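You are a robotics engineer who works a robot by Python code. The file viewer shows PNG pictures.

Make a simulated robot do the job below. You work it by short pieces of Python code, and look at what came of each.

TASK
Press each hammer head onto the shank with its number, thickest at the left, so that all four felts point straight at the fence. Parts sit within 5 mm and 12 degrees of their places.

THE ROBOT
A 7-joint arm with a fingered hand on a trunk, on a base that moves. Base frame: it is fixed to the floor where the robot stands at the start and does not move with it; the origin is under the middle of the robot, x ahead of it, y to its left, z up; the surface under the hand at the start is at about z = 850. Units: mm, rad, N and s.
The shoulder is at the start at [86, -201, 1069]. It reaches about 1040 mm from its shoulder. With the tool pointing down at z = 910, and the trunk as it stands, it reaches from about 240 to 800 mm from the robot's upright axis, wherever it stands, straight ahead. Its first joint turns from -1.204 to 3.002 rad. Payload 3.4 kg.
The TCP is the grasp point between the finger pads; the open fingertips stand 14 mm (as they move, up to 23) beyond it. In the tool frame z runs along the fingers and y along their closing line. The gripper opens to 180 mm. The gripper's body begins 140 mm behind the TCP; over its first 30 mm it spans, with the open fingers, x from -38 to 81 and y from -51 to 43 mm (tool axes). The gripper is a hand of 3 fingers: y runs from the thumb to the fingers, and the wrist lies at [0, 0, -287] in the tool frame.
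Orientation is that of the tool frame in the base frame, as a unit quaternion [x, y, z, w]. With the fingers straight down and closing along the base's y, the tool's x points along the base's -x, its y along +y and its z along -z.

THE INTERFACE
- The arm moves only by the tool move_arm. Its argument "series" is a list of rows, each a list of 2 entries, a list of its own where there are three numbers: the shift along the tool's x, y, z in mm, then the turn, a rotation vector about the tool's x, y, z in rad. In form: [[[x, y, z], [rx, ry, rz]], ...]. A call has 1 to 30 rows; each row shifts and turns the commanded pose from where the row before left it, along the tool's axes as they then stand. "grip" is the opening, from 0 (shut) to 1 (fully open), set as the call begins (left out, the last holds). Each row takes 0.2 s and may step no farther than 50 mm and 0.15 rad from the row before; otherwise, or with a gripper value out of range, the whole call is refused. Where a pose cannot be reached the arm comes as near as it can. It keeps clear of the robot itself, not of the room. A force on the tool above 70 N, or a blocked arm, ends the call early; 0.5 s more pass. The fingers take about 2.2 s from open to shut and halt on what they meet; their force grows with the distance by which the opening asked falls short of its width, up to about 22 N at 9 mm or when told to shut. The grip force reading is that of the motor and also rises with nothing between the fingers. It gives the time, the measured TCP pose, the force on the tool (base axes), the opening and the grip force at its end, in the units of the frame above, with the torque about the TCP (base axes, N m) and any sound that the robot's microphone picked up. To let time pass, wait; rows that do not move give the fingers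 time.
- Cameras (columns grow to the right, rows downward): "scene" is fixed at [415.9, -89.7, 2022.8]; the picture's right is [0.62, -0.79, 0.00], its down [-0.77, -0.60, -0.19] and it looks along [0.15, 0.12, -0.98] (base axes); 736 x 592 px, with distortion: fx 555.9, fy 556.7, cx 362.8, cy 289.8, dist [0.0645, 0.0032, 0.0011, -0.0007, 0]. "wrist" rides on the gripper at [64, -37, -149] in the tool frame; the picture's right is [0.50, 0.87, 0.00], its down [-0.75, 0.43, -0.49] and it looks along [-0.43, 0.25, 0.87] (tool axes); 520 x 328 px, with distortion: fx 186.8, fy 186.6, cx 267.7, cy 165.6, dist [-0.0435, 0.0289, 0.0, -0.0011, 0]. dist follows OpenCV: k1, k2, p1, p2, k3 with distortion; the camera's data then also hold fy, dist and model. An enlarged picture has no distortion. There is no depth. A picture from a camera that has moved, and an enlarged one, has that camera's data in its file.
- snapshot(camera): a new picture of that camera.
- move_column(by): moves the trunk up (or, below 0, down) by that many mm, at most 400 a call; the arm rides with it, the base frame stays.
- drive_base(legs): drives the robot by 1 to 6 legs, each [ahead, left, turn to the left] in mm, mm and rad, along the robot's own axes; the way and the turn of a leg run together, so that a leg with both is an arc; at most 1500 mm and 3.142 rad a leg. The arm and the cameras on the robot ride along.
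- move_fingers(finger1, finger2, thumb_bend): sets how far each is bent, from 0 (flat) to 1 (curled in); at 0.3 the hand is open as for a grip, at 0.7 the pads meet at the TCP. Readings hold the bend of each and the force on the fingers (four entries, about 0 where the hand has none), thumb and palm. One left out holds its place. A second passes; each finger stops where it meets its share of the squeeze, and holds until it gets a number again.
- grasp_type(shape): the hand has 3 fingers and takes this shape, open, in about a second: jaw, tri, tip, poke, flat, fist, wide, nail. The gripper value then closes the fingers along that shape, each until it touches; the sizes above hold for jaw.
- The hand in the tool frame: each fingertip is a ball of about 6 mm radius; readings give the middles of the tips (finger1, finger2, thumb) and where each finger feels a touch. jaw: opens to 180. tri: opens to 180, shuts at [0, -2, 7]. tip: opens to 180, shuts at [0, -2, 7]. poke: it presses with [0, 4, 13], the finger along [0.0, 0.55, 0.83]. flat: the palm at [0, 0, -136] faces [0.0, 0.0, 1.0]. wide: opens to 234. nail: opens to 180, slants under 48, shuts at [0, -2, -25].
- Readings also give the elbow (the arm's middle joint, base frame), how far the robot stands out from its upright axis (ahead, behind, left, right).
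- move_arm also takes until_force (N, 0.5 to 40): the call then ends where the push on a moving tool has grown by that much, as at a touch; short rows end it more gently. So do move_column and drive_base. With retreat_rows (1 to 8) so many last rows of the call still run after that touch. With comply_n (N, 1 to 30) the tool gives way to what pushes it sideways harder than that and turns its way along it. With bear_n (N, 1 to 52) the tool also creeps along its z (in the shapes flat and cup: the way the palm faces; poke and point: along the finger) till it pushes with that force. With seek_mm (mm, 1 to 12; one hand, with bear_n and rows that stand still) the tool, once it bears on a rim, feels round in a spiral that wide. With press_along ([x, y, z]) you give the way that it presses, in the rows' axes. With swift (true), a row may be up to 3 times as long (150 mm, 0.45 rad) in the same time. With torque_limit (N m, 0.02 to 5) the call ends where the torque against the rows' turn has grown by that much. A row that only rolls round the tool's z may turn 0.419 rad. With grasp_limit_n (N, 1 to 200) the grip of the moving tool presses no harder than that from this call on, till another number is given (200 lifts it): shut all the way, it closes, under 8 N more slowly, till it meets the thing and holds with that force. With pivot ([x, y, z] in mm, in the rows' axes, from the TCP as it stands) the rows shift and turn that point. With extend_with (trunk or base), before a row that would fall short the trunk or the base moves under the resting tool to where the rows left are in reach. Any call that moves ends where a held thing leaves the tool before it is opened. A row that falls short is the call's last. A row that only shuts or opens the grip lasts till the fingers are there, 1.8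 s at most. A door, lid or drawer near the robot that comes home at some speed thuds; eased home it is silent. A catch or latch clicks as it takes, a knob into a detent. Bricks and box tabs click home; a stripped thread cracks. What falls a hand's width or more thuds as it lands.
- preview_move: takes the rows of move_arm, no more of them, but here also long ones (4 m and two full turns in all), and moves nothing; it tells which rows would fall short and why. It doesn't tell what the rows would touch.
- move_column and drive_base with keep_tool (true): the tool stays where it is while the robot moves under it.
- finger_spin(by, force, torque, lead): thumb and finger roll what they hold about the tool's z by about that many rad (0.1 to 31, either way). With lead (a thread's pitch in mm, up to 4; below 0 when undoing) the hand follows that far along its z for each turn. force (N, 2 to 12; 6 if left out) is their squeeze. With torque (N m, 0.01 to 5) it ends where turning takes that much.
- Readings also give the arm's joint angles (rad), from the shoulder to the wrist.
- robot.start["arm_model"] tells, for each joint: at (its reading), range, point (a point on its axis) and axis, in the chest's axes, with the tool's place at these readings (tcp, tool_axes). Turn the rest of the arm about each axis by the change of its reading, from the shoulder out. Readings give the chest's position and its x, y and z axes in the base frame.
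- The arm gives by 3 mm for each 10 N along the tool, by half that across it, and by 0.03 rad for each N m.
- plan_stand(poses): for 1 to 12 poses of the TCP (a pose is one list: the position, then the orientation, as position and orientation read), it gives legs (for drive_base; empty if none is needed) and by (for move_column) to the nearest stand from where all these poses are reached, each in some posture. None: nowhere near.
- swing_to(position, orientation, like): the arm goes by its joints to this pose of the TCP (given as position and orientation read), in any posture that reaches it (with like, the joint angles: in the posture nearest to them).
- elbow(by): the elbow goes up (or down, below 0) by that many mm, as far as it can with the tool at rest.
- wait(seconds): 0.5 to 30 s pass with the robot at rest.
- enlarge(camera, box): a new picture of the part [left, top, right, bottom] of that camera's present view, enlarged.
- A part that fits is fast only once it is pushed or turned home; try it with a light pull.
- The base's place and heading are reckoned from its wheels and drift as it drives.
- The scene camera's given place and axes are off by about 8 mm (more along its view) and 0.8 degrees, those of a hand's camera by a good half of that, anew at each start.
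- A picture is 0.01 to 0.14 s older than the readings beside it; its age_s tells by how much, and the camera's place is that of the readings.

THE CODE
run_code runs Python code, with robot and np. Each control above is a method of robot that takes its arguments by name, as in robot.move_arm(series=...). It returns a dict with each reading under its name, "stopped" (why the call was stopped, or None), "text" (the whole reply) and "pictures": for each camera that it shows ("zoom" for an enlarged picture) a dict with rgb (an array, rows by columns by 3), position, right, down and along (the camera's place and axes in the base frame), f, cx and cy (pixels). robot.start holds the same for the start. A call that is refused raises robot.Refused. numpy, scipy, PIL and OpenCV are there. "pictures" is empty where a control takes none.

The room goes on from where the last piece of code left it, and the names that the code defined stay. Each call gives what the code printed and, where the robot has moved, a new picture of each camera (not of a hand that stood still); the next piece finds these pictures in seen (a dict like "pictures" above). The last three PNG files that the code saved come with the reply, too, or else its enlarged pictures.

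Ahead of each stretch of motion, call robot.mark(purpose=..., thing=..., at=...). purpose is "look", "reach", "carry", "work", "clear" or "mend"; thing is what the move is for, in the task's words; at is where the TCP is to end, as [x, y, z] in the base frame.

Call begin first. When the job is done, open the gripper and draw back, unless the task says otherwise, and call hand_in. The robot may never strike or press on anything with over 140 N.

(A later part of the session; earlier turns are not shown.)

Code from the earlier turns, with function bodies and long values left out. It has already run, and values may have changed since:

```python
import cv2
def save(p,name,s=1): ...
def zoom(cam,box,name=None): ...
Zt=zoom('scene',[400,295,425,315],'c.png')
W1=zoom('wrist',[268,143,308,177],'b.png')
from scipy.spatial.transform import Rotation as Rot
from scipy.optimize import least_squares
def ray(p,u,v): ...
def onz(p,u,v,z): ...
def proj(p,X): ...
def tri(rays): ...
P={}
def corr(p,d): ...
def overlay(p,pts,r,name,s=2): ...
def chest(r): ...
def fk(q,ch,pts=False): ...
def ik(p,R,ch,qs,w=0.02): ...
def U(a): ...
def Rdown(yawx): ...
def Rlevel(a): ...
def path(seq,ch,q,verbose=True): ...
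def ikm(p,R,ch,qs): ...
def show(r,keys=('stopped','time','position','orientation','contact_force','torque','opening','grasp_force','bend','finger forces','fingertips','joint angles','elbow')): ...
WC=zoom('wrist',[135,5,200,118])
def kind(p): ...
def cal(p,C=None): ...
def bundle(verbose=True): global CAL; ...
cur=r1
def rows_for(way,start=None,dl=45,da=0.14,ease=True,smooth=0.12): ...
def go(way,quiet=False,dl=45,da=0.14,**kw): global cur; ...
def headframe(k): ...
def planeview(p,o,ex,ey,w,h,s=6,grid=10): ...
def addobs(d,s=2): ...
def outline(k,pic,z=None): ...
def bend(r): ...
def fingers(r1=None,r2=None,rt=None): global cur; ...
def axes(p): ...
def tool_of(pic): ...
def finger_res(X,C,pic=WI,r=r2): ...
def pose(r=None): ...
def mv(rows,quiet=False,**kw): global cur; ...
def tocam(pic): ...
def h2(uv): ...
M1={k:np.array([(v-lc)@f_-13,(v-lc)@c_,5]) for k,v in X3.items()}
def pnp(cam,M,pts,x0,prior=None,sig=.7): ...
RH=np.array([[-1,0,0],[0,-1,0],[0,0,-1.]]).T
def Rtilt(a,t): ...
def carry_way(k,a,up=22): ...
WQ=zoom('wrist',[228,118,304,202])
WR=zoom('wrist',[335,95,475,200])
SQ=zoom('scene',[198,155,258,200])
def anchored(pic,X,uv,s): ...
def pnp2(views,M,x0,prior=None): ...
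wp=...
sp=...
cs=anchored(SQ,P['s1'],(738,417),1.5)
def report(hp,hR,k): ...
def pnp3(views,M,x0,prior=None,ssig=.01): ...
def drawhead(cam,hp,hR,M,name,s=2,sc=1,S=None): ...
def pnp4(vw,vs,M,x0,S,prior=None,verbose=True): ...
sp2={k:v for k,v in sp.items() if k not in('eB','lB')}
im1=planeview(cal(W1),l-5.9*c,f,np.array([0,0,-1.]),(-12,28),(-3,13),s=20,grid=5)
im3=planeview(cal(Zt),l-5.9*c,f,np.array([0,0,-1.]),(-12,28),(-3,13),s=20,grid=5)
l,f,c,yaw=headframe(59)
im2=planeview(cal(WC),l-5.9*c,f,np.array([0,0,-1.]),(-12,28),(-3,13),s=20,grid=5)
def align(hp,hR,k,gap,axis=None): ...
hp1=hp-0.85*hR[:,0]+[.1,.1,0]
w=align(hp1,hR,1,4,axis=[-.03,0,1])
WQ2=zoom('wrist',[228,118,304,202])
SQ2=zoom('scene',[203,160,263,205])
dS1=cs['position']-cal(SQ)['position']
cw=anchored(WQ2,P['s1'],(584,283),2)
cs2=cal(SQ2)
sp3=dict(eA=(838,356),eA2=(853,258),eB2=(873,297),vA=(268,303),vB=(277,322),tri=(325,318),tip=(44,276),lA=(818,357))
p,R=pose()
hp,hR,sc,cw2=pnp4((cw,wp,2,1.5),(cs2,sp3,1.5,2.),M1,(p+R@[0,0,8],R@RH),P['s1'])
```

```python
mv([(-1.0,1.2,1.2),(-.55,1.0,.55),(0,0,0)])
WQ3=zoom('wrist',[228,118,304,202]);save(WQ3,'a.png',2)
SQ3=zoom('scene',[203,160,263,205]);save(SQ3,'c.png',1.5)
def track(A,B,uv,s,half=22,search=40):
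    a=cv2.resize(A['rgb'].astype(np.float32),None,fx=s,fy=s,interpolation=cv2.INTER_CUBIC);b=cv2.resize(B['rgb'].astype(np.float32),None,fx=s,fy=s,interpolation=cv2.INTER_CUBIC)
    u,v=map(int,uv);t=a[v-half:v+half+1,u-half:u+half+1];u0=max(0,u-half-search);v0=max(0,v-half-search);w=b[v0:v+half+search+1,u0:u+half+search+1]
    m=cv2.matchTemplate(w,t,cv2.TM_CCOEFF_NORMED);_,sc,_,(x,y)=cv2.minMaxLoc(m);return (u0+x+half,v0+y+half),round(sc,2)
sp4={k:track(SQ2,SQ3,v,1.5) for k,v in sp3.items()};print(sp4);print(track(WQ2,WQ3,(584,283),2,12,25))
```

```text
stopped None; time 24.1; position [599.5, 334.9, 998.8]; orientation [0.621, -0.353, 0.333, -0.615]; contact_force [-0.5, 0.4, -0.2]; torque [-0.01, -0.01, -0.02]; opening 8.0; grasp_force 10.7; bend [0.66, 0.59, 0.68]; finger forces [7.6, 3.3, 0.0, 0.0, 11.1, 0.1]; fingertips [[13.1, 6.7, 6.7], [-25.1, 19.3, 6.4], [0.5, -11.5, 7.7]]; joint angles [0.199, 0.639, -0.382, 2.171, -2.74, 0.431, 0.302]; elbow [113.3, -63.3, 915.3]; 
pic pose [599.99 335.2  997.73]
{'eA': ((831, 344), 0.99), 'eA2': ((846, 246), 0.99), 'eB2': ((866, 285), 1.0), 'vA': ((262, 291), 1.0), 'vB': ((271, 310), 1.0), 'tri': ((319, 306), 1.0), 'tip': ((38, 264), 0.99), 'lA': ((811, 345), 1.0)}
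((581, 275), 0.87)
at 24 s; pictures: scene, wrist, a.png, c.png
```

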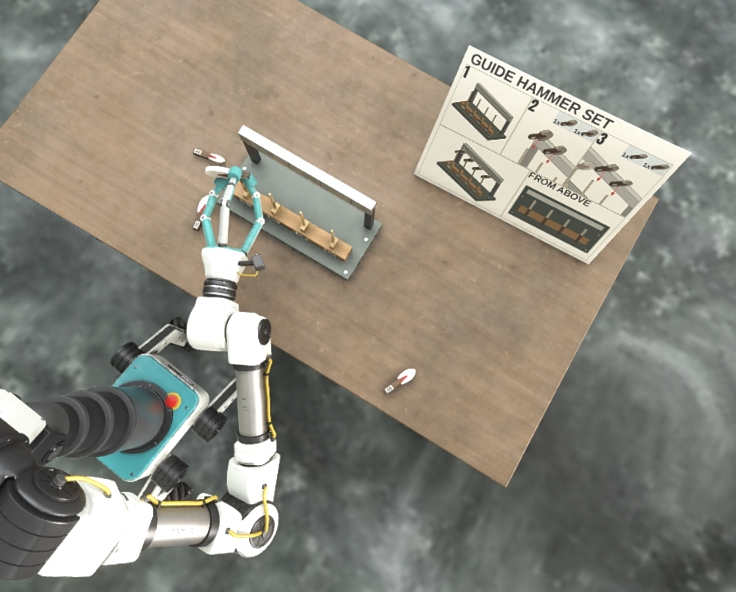

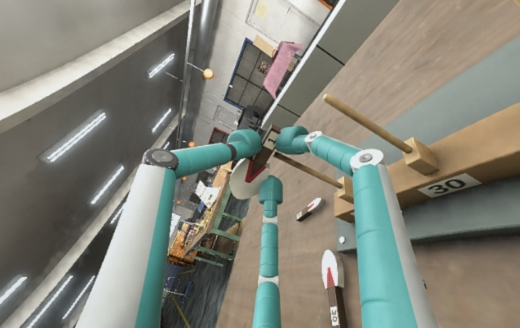

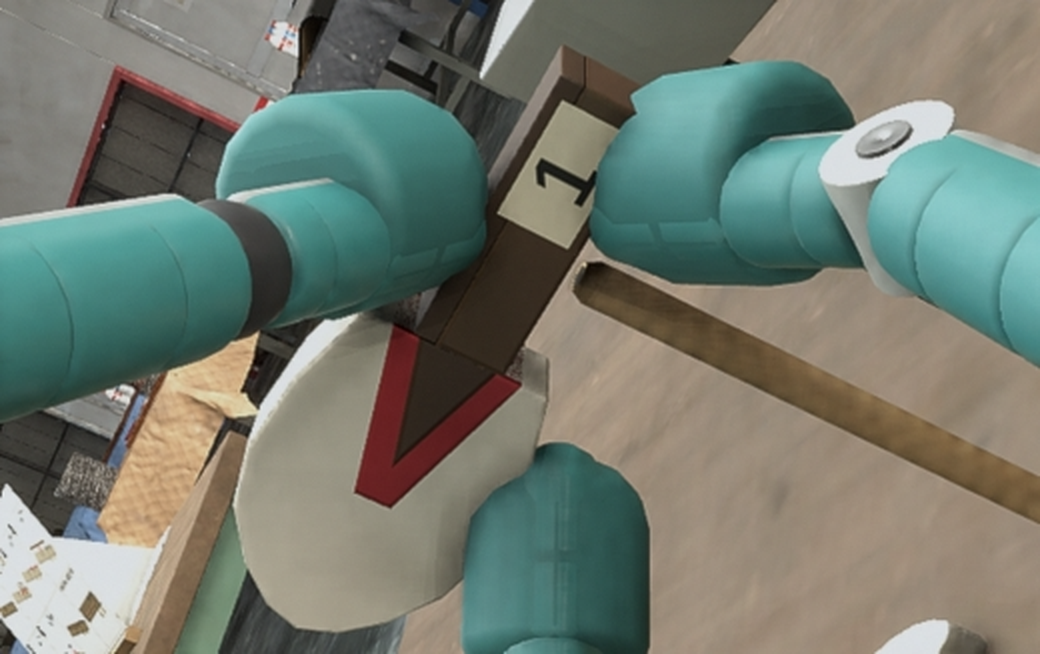

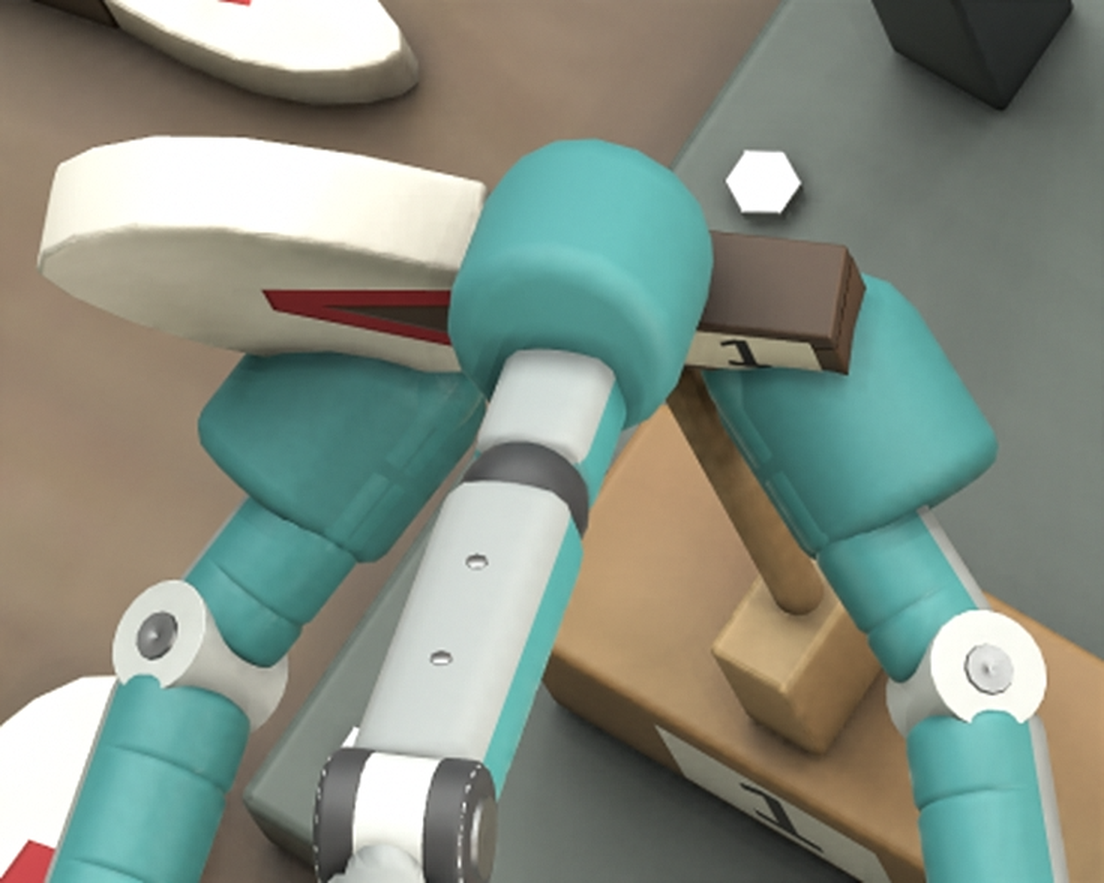

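```python
cw=anchored(WQ3,P['s1'],(582,277),2);cs3=cal(SQ3);cs3['position']=cs3['position']+dS1
p,R=pose()
hp,hR,sc,cw2=pnp4((cw,wp,2,1.5),(cs3,{k:v[0] for k,v in sp4.items()},1.5,2.),M1,(p+R@[0,0,8],R@RH),P['s1']);report(hp,hR,1)
```

```text
anchor shift [-0.1   0.52  1.39]
pos [ 606.71  337.47 1000.65] +- [0.12 0.13 0.11] rot +- [0.61 0.83 0.26] scale [-1.2  7.7] slide -3.6 rms 1.78
[('lA', [0.8, -0.9]), ('lC', [-0.5, -1.2]), ('lD', [0.1, 0.3]), ('vA', [0.2, -0.4]), ('vB', [-0.3, -0.6]), ('tri', [0.5, -4.0]), ('rA', [1.8, 1.1]), ('rB', [0.0, 0.6]), ('eA', [0.8, -3.4]), ('eA2', [0.1, -3.3]), ('eA', [-2.7, -0.1]), ('eA2', [-1.9, -0.3]), ('eB2', [-1.3, 2.6]), ('vA', [-2.3, -0.5]), ('vB', [-1.8, -0.9]), ('tri', [2.7, 0.2]), ('tip', [-0.8, 4.4]), ('lA', [-3.4, 0.7])]
hole in tool [ 1.55 -3.09  6.84] head axes in tool [ 0.57  1.   -1.42]
bore axis (base) [0.01 0.01 1.  ] mouth - shank tip (tool axes) [ 0.36 -3.15 -0.14]
at 24 s; pictures: none, as the robot has not moved
```

```python
p,R=pose();dn=R.T@[0,0,-1.]
mv([dn*1.5+[-.3,0,.1]]+[dn*1.5]*7,until_force=4)
WQ4=zoom('wrist',[228,118,304,202]);save(WQ4,'a.png',2)
SQ4=zoom('scene',[203,160,263,205]);save(SQ4,'c.png',1.5)
```

```text
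stopped stopped in row 8: the force on the tool changed by as much as was asked; the commanded pose now lies on the row's line, as far along as the tool got; time 26.2; position [599.6, 335.2, 993.9]; orientation [0.62, -0.354, 0.335, -0.615]; contact_force [2.0, 0.1, 1.1]; torque [0.0, -0.02, -0.01]; opening 9.2; grasp_force 4.5; bend [0.66, 0.59, 0.68]; finger forces [2.1, 1.7, 0.0, 0.0, 5.1, 0.1]; fingertips [[11.4, 8.4, 8.5], [-25.8, 17.1, 6.8], [0.2, -13.3, 9.0]]; joint angles [0.141, 0.562, -0.321, 2.14, -2.608, 0.417, 0.093]; elbow [99.2, -44.2, 893.1]; 
pic pose [599.44 335.45 993.1 ]
at 26 s; pictures: scene, wrist, a.png, c.png
```

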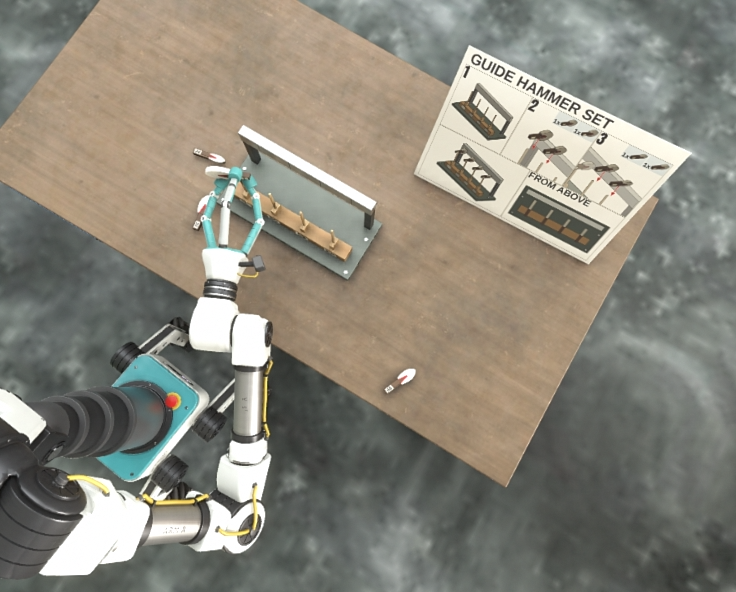

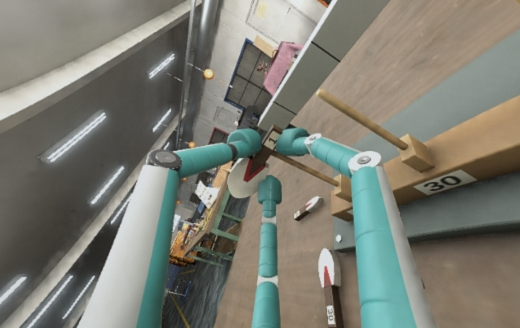

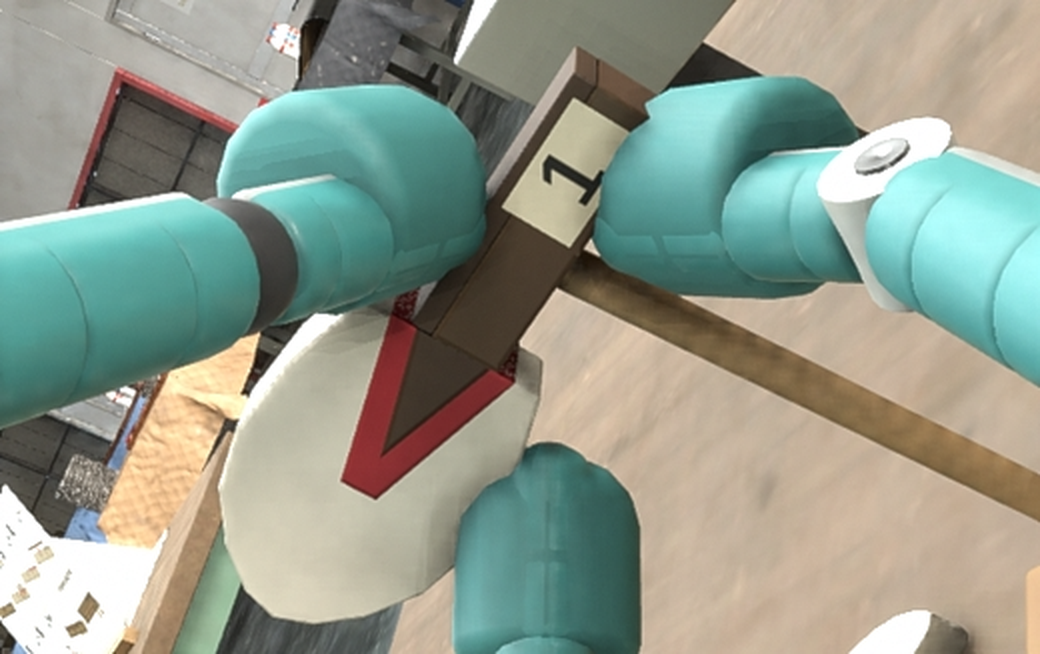

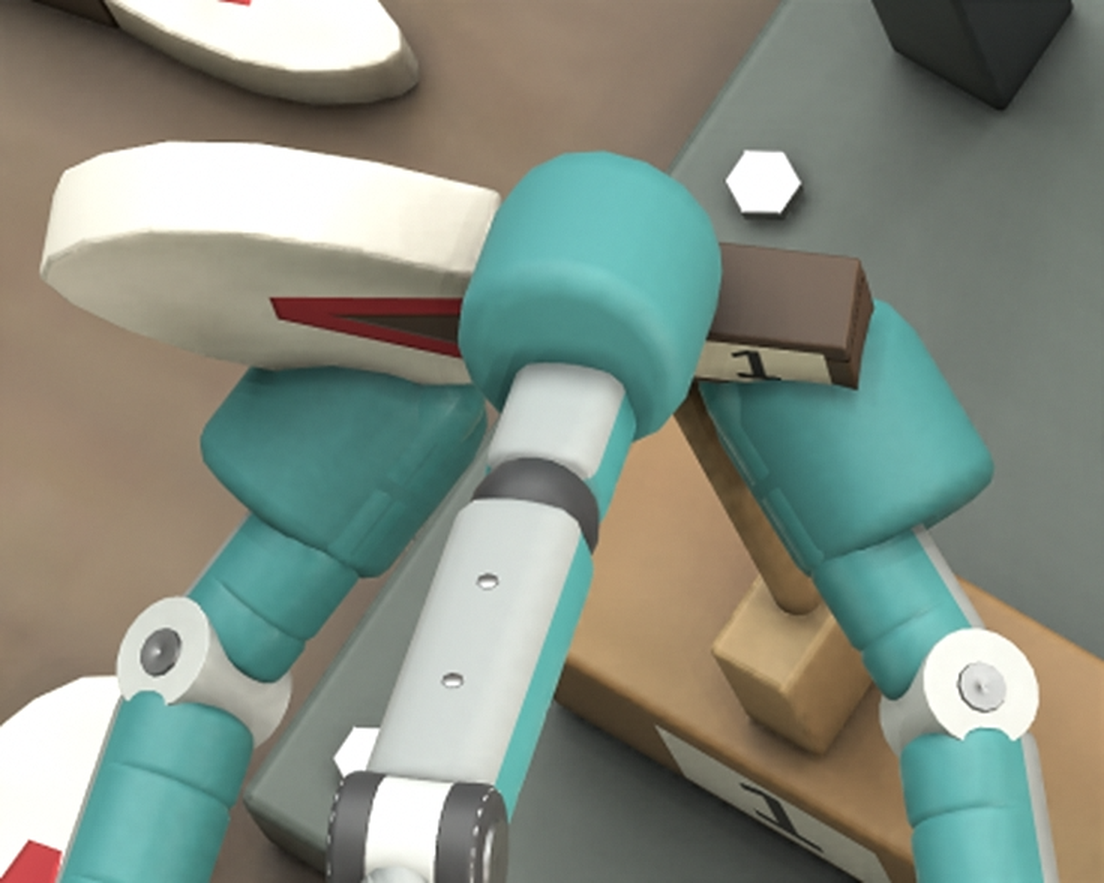

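```python
WR4=zoom('wrist',[300,80,440,200]);save(WR4,'c.png',2)
wp5=dict(lA=(574,97),lC=(570,248),lD=(503,207),vA=(341,481),vB=(376,498),tri=(384,455),rA=(392,316),rB=(514,379),eA=(576,72),eA2=(577,46))
sp5={k:track(SQ2,SQ4,v,1.5)[0] for k,v in sp3.items()};print(sp5)
# camera shift: the same lateral anchor as before, checked against the shank's line
p,R=pose()
cw=cal(WQ4);cw['position']=cw['position']+[-.25,.55,1.1]
print([(proj(cw,P['s1']-[0,0,z])+.5)*2-.5 for z in (0,5,30,60)])
cs4=cal(SQ4);cs4['position']=cs4['position']+dS1
hp,hR,sc,cw2=pnp4((cw,wp5,2,1.5),(cs4,sp5,1.5,2.),M1,(p+R@[0,0,8],R@RH),P['s1']);report(hp,hR,1)
drawhead(cw2,hp,hR,M1,'a.png',2,sc,P['s1']);drawhead(cs4,hp,hR,M1,'b.png',1.5,sc,P['s1'])
print(cur['text'])
```

```text
{'eA': (842, 354), 'eA2': (857, 258), 'eB2': (875, 306), 'vA': (268, 299), 'vB': (277, 318), 'tri': (313, 313), 'tip': (41, 271), 'lA': (822, 355)}
[array([547.23, 252.75]), array([585.18, 271.45]), array([766.7 , 360.87]), array([967.91, 460.  ])]
pos [607.03 338.57 995.21] +- [0.1  0.12 0.11] rot +- [0.55 0.76 0.29] scale [-1.6  6. ] slide -2.3 rms 2.31
[('lA', [0.7, -0.4]), ('lC', [0.1, -1.3]), ('lD', [-0.3, -0.2]), ('vA', [1.0, -0.7]), ('vB', [-0.2, 0.1]), ('tri', [-0.1, -1.8]), ('rA', [1.0, -0.7]), ('rB', [1.1, 1.7]), ('eA', [0.4, -0.9]), ('eA2', [0.1, -3.0]), ('eA', [-3.6, 0.0]), ('eA2', [-3.6, 0.5]), ('eB2', [-5.4, 0.1]), ('vA', [-2.8, -1.0]), ('vB', [-3.7, -0.9]), ('tri', [7.7, 0.6]), ('tip', [-1.3, 3.8]), ('lA', [-4.8, 0.8])]
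hole in tool [ 1.31 -2.3   8.06] head axes in tool [-1.59  0.15  1.72]
bore axis (base) [ 0.07 -0.02  1.  ] mouth - shank tip (tool axes) [-0.62  2.28  0.61]
time: 26.2
position: [599.6, 335.2, 993.9]
orientation: [0.62, -0.354, 0.335, -0.615]
contact_force: [2.0, 0.1, 1.1]
torque: [0.0, -0.02, -0.01]
opening: 9.2
grasp_force: 4.5
shape: fingers
bend: [0.66, 0.59, 0.68]
finger forces: [2.1, 1.7, 0.0, 0.0, 5.1, 0.1]
fingertips: [[11.4, 8.4, 8.5], [-25.8, 17.1, 6.8], [0.2, -13.3, 9.0]]
touch: [[11.1, 3.6, 8.3], [-25.4, 13.0, 7.0], [0.5, -8.4, 8.3]]
joint angles: [0.141, 0.562, -0.321, 2.14, -2.608, 0.417, 0.093]
elbow: [99.2, -44.2, 893.1]
joints allow a turn about the tool's z of: [2.443, -3.491]
trunk travel left (down, up): [-328.0, 215.0]
robot x, y, heading: [-0.2, 356.8, 0.001]
stands out: [620.0, 260.0, 259.0, 482.0]
chest position: [18.2, 352.0, 1220.4]
chest axes: [[0.9986, 0.0008, -0.0527], [-0.0006, 1.0, 0.004], [0.0527, -0.004, 0.9986]]
stopped in row 8: the force on the tool changed by as much as was asked; the commanded pose now lies on the row's line, as far along as the tool got
at 26 s; pictures: c.png, a.png, b.png
```

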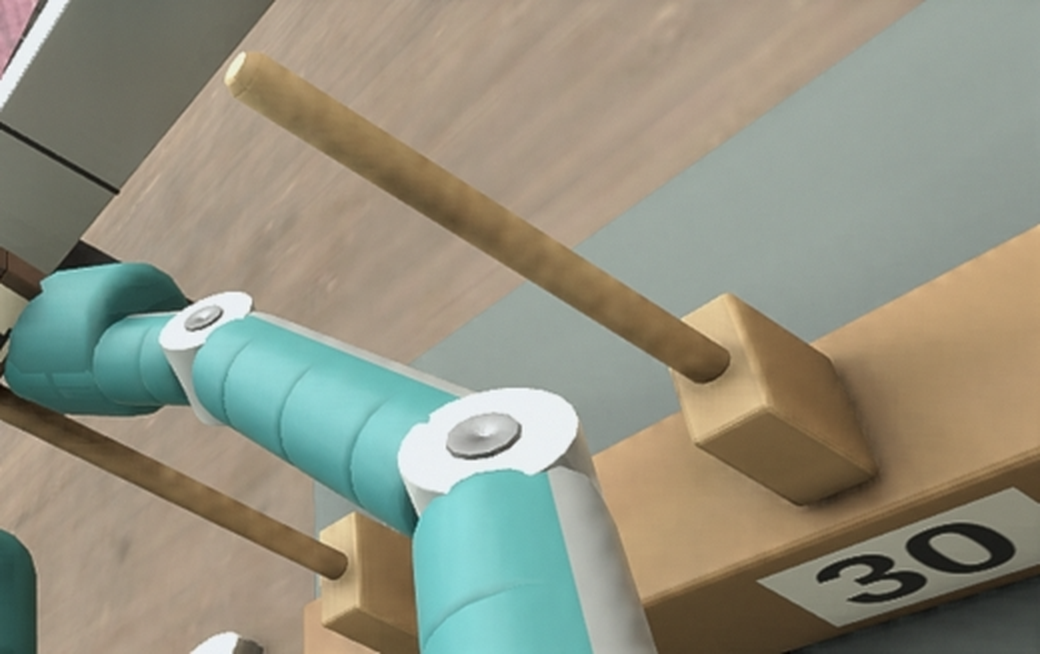

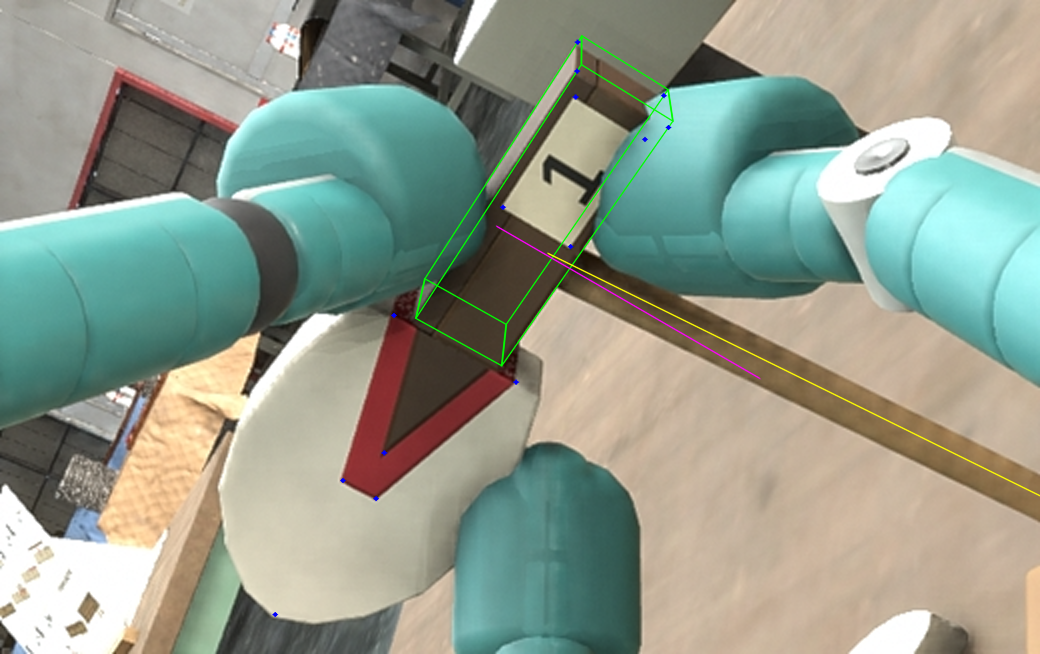

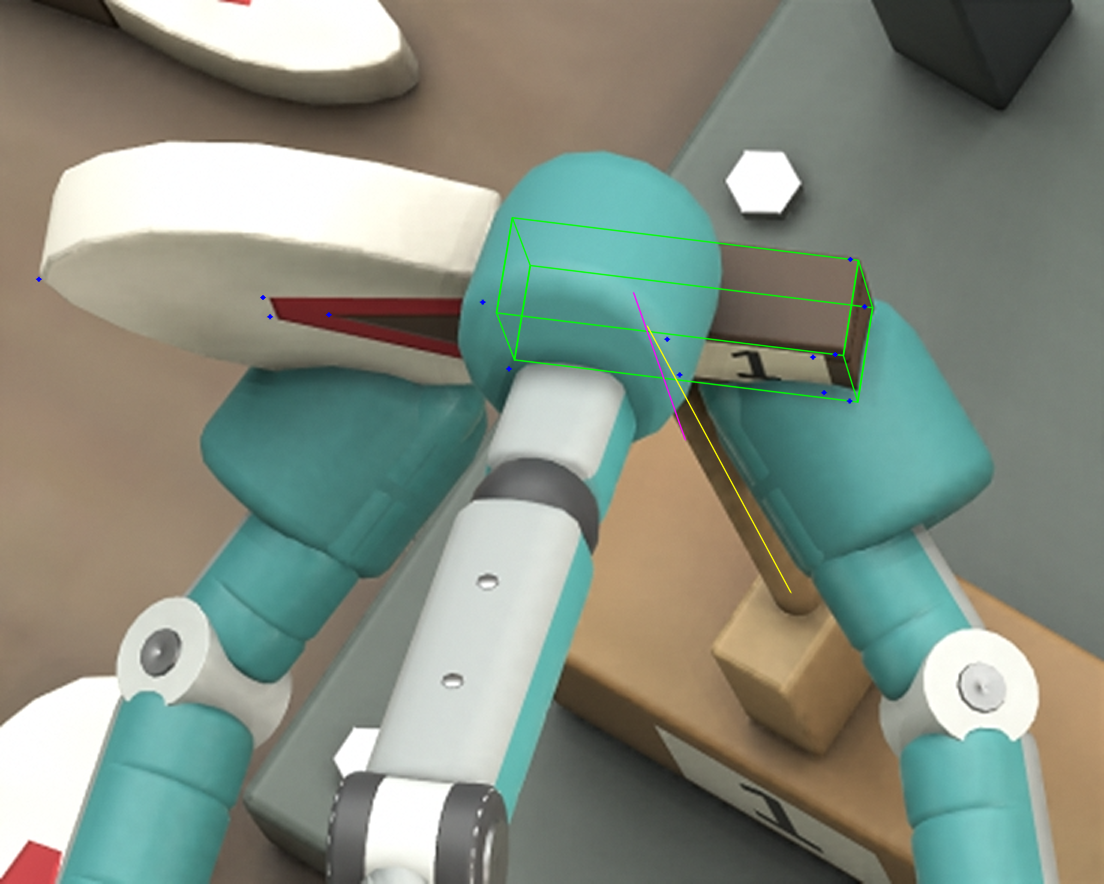

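```python
robot.mark(purpose='work',thing='hammer head 1',at=[599.5,335,990])
mv([(0,0,0,np.radians(.9),0,np.radians(-1.2))]*2,pivot=[1.3,3.5,8])
fingers(rt=3);print(cur['text'])
WQ5=zoom('wrist',[228,118,304,202]);save(WQ5,'a.png',2)
SQ5=zoom('scene',[203,160,263,205]);save(SQ5,'c.png',1.5)
```

```text
stopped None; time 27.1; position [600.1, 336.4, 993.7]; orientation [0.622, -0.335, 0.348, -0.616]; contact_force [1.5, -0.4, 0.7]; torque [0.01, -0.04, -0.06]; opening 8.2; grasp_force 9.3; bend [0.66, 0.59, 0.67]; finger forces [6.0, 3.2, 0.0, 0.1, 10.0, 0.0]; fingertips [[13.2, 8.1, 7.2], [-23.8, 18.6, 7.4], [-0.2, -12.3, 7.3]]; joint angles [0.131, 0.555, -0.323, 2.115, -2.564, 0.368, -0.005]; elbow [96.3, -38.5, 892.2]; 
pic pose [599.35 334.89 993.99]
r [13.26 30.97 13.12] z [ 7.7  7.  10. ]
stopped None; position [599.5, 336.2, 992.0]; contact_force [0.6, -2.5, 1.2]; grasp_force 7.0; bend [0.67, 0.59, 0.7]; finger forces [4.5, 2.0, 0.0, 0.0, 7.6, 0.0]; fingertips [[11.0, 7.4, 7.7], [-25.2, 18.0, 7.0], [-0.7, -13.1, 10.0]]; 
time: 27.9
position: [599.5, 336.2, 992.0]
orientation: [0.622, -0.335, 0.348, -0.616]
contact_force: [0.6, -2.5, 1.2]
mean force: [1.02, -1.72, 1.69]
torque: [0.02, -0.01, 0.0]
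opening: 8.1
grasp_force: 7.0
shape: fingers
bend: [0.67, 0.59, 0.7]
finger forces: [4.5, 2.0, 0.0, 0.0, 7.6, 0.0]
fingertips: [[11.0, 7.4, 7.7], [-25.2, 18.0, 7.0], [-0.7, -13.1, 10.0]]
touch: [[11.3, 3.1, 8.7], [-25.0, 12.9, 7.7], [0.2, -9.1, 10.0]]
joint angles: [0.129, 0.557, -0.321, 2.115, -2.564, 0.367, -0.005]
elbow: [93.2, -36.2, 888.8]
trunk travel left (down, up): [-328.0, 215.0]
robot x, y, heading: [-0.2, 356.8, 0.001]
stands out: [619.0, 260.0, 259.0, 480.0]
chest position: [18.5, 351.0, 1220.9]
chest axes: [[0.9986, 0.0007, -0.0521], [-0.0005, 1.0, 0.0044], [0.0521, -0.0044, 0.9986]]
at 28 s; pictures: scene, wrist, a.png, c.png
```

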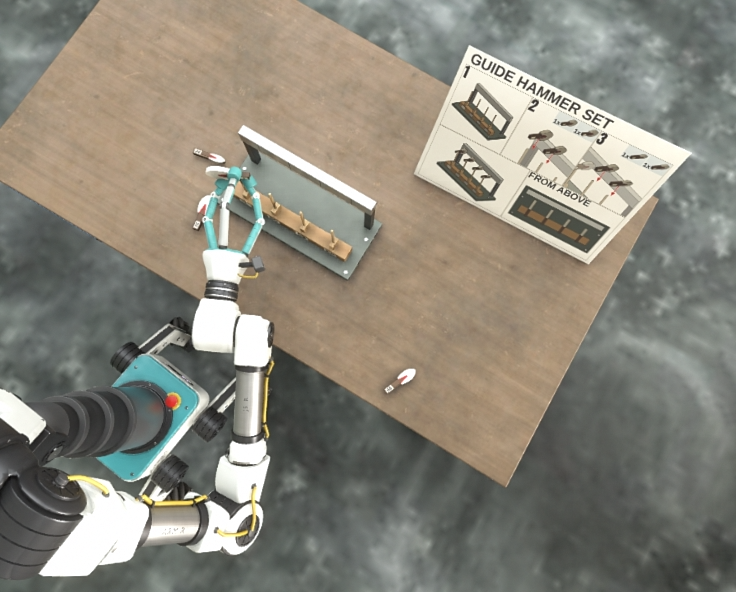

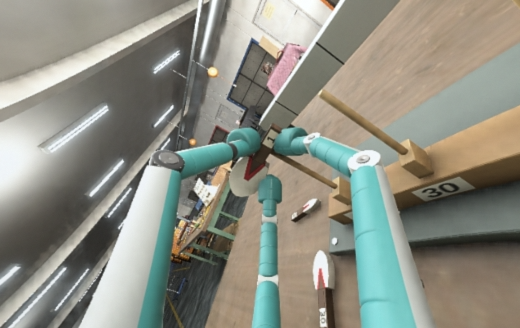

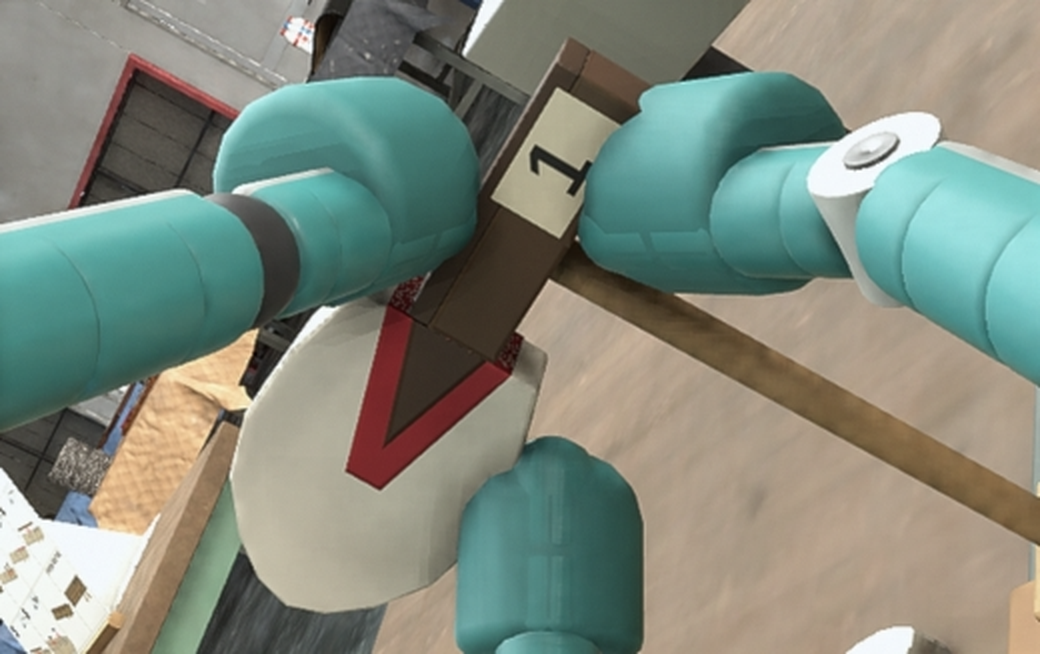

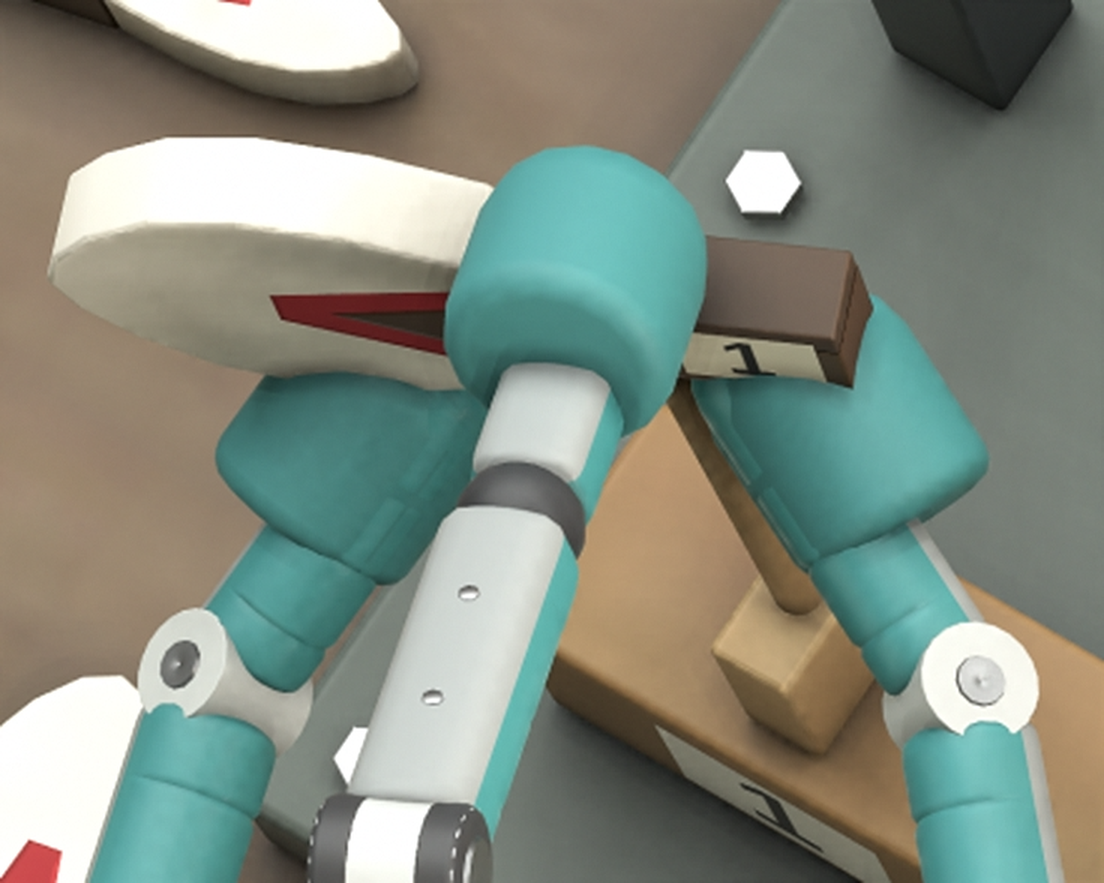

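```python
WR5=zoom('wrist',[300,80,440,200]);save(WR5,'c.png',2)
def whitedisc(pic,uv,s=2,r=22):
    a=cv2.resize(pic['rgb'].astype(np.float32),None,fx=s,fy=s,interpolation=cv2.INTER_CUBIC);u,v=map(int,uv)
    w=a[v-r:v+r,u-r:u+r];g=w[...,1];m=(g>g.max()-22)
    n,lab,stt,cen=cv2.connectedComponentsWithStats(m.astype(np.uint8));i=1+np.argmax(stt[1:,4]);return cen[i]+[u-r,v-r],stt[i,4]
t30=whitedisc(WR5,(245,70),r=35);print(t30,whitedisc(WR4,(236,68)),whitedisc(WR,(173,111)))
ca=anchored(WR,P['s30'],(173,111),2);cb=anchored(WQ,P['s1'],(728,344),2);d30=(cb['position']-ca['position'])
wp6=dict(lA=(557,88),lC=(559,239),lD=(491,200),vA=(346,470),vB=(380,489),tri=(387,446),rA=(388,306),rB=(511,372),eA=(559,65),eA2=(569,38))
sp6=dict(eA=(836,341),eA2=(852,252),eB2=(872,301),vA=(271,296),vB=(281,319),tri=(335,313),tip=(50,269),lA=(813,345))
c30=anchored(WR5,P['s30'],t30[0],2)
cw=cal(WQ5);cw['position']=c30['position']+d30
cs5=cal(SQ5);cs5['position']=cs5['position']+dS1
p,R=pose()
hp,hR,sc,cw2=pnp4((cw,wp6,2,1.5),(cs5,sp6,1.5,2.),M1,(p+R@[0,0,8],R@RH),P['s1']);report(hp,hR,1)
drawhead(cw2,hp,hR,M1,'a.png',2,sc,P['s1']);drawhead(cs5,hp,hR,M1,'b.png',1.5,sc,P['s1'])
```

```text
(array([245.8 ,  68.72]), np.int32(196)) (array([234.83,  66.12]), np.int32(198)) (array([173.27, 110.53]), np.int32(370))
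anchor shift [ 0.16 -0.28 -0.02]
anchor shift [-0.44  0.39  0.15]
anchor shift [ 0.54 -0.39  0.88]
pos [607.47 338.84 994.87] +- [0.13 0.13 0.11] rot +- [0.61 0.82 0.28] scale [-1.4  5.3] slide -3.8 rms 1.77
[('lA', [1.1, -0.2]), ('lC', [0.6, -1.0]), ('lD', [0.7, -1.2]), ('vA', [0.8, -0.1]), ('vB', [-0.1, -0.4]), ('tri', [-0.6, -2.1]), ('rA', [1.6, -0.2]), ('rB', [0.5, 0.9]), ('eA', [0.1, -2.0]), ('eA2', [-0.2, -1.4]), ('eA', [-4.2, 0.6]), ('eA2', [-3.0, -0.6]), ('eB2', [-2.1, 2.2]), ('vA', [-1.8, -0.4]), ('vB', [-1.7, -0.8]), ('tri', [-0.7, 0.0]), ('tip', [0.1, 6.3]), ('lA', [-3.2, 0.5])]
hole in tool [ 1.72 -2.97  9.27] head axes in tool [-6.42  1.66 -0.33]
bore axis (base) [0.08 0.08 0.99] mouth - shank tip (tool axes) [-0.26  2.6   0.7 ]
at 28 s; pictures: c.png, a.png, b.png
```

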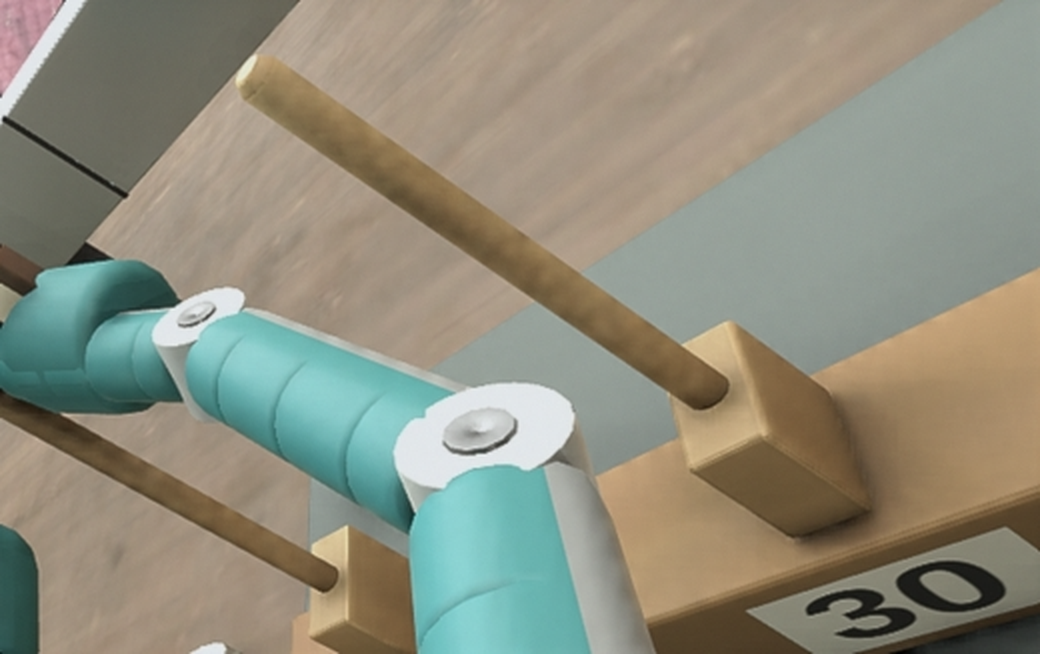

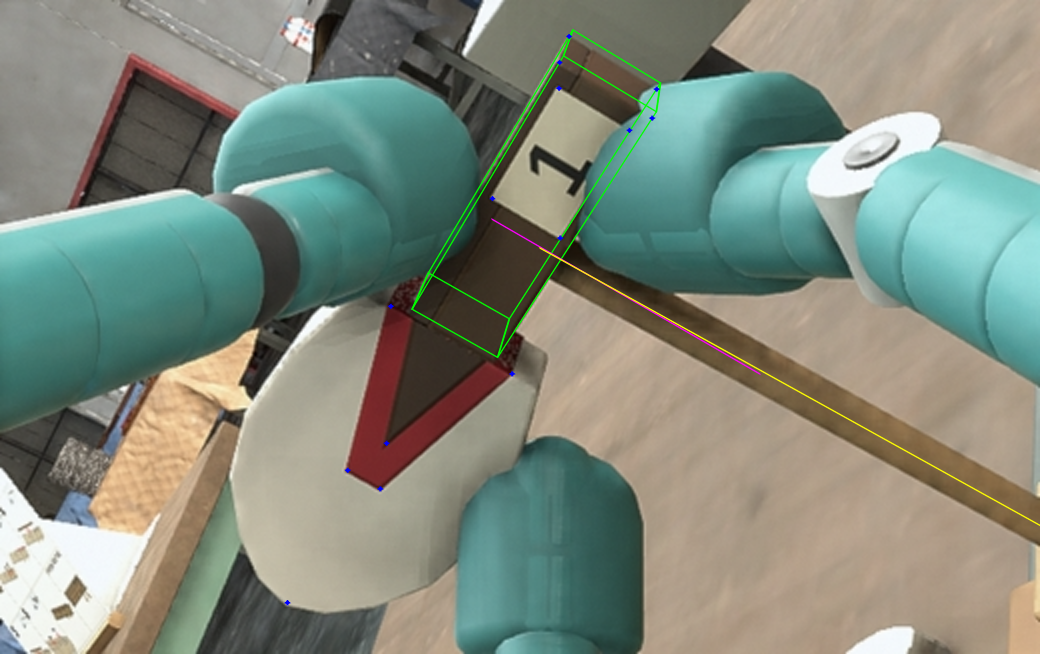

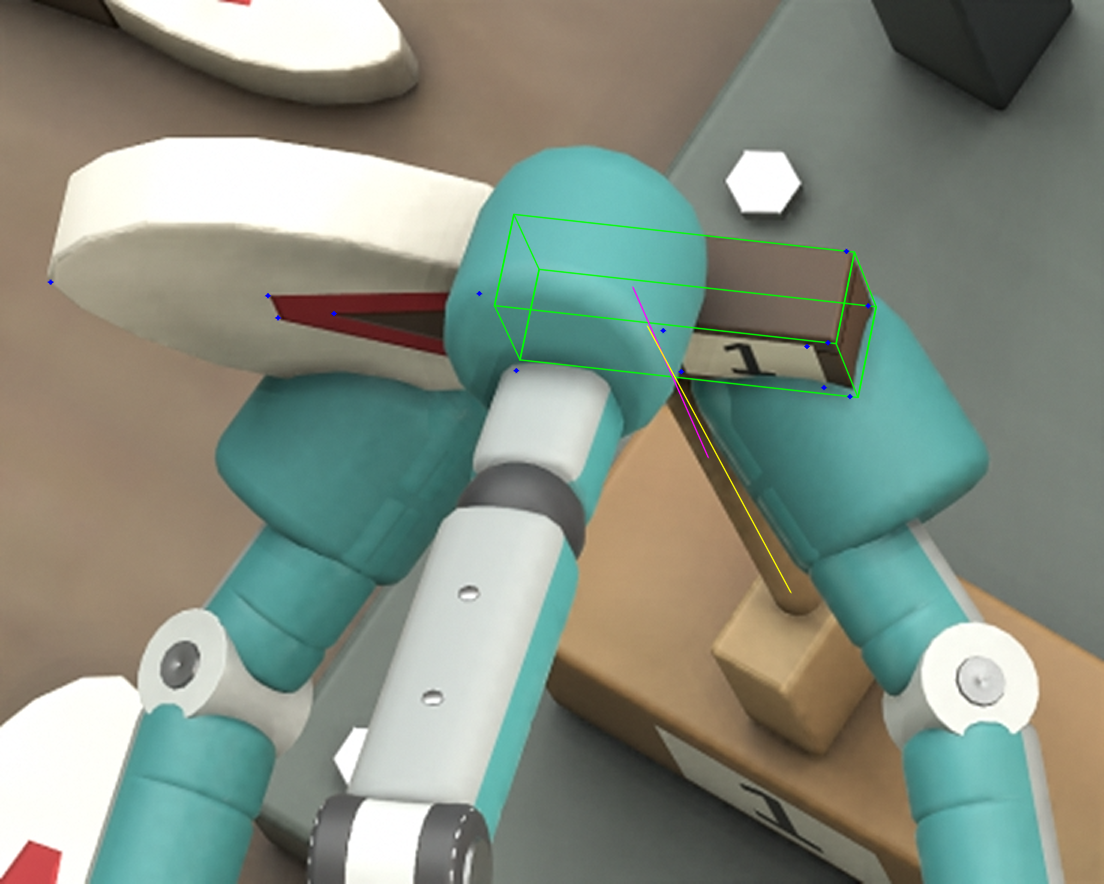

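```python
mv([(.25,0,-.25,np.radians(2),0,np.radians(-.2))]*3+[(0,0,0)]*2,pivot=[1.7,2.0,8.7]);print(cur.get('mean force'))
def look(tag=''):
    global WQn,SQn,WRn
    WQn=zoom('wrist',[228,118,304,202]);save(WQn,'a.png',2)
    SQn=zoom('scene',[203,160,263,205]);save(SQn,'b.png',1.5)
    WRn=zoom('wrist',[300,80,440,200]);save(WRn,'c.png',2)
look()
```

```text
stopped None; time 29.1; position [598.3, 335.6, 991.7]; orientation [-0.588, 0.314, -0.37, 0.648]; contact_force [0.6, -2.9, -0.3]; torque [-0.02, 0.03, -0.01]; opening 8.2; grasp_force 7.3; bend [0.67, 0.6, 0.7]; finger forces [5.2, 2.5, 0.0, 0.0, 7.1, 0.0]; fingertips [[11.0, 7.4, 7.7], [-25.2, 18.0, 7.0], [-0.1, -13.5, 11.1]]; joint angles [0.105, 0.56, -0.363, 2.044, -2.532, 0.155, -0.08]; elbow [83.5, -39.4, 889.9]; 
pic pose [598.51 335.2  990.63]
[1.75, -1.82, 0.83]
at 29 s; pictures: scene, wrist, a.png, b.png, c.png
```

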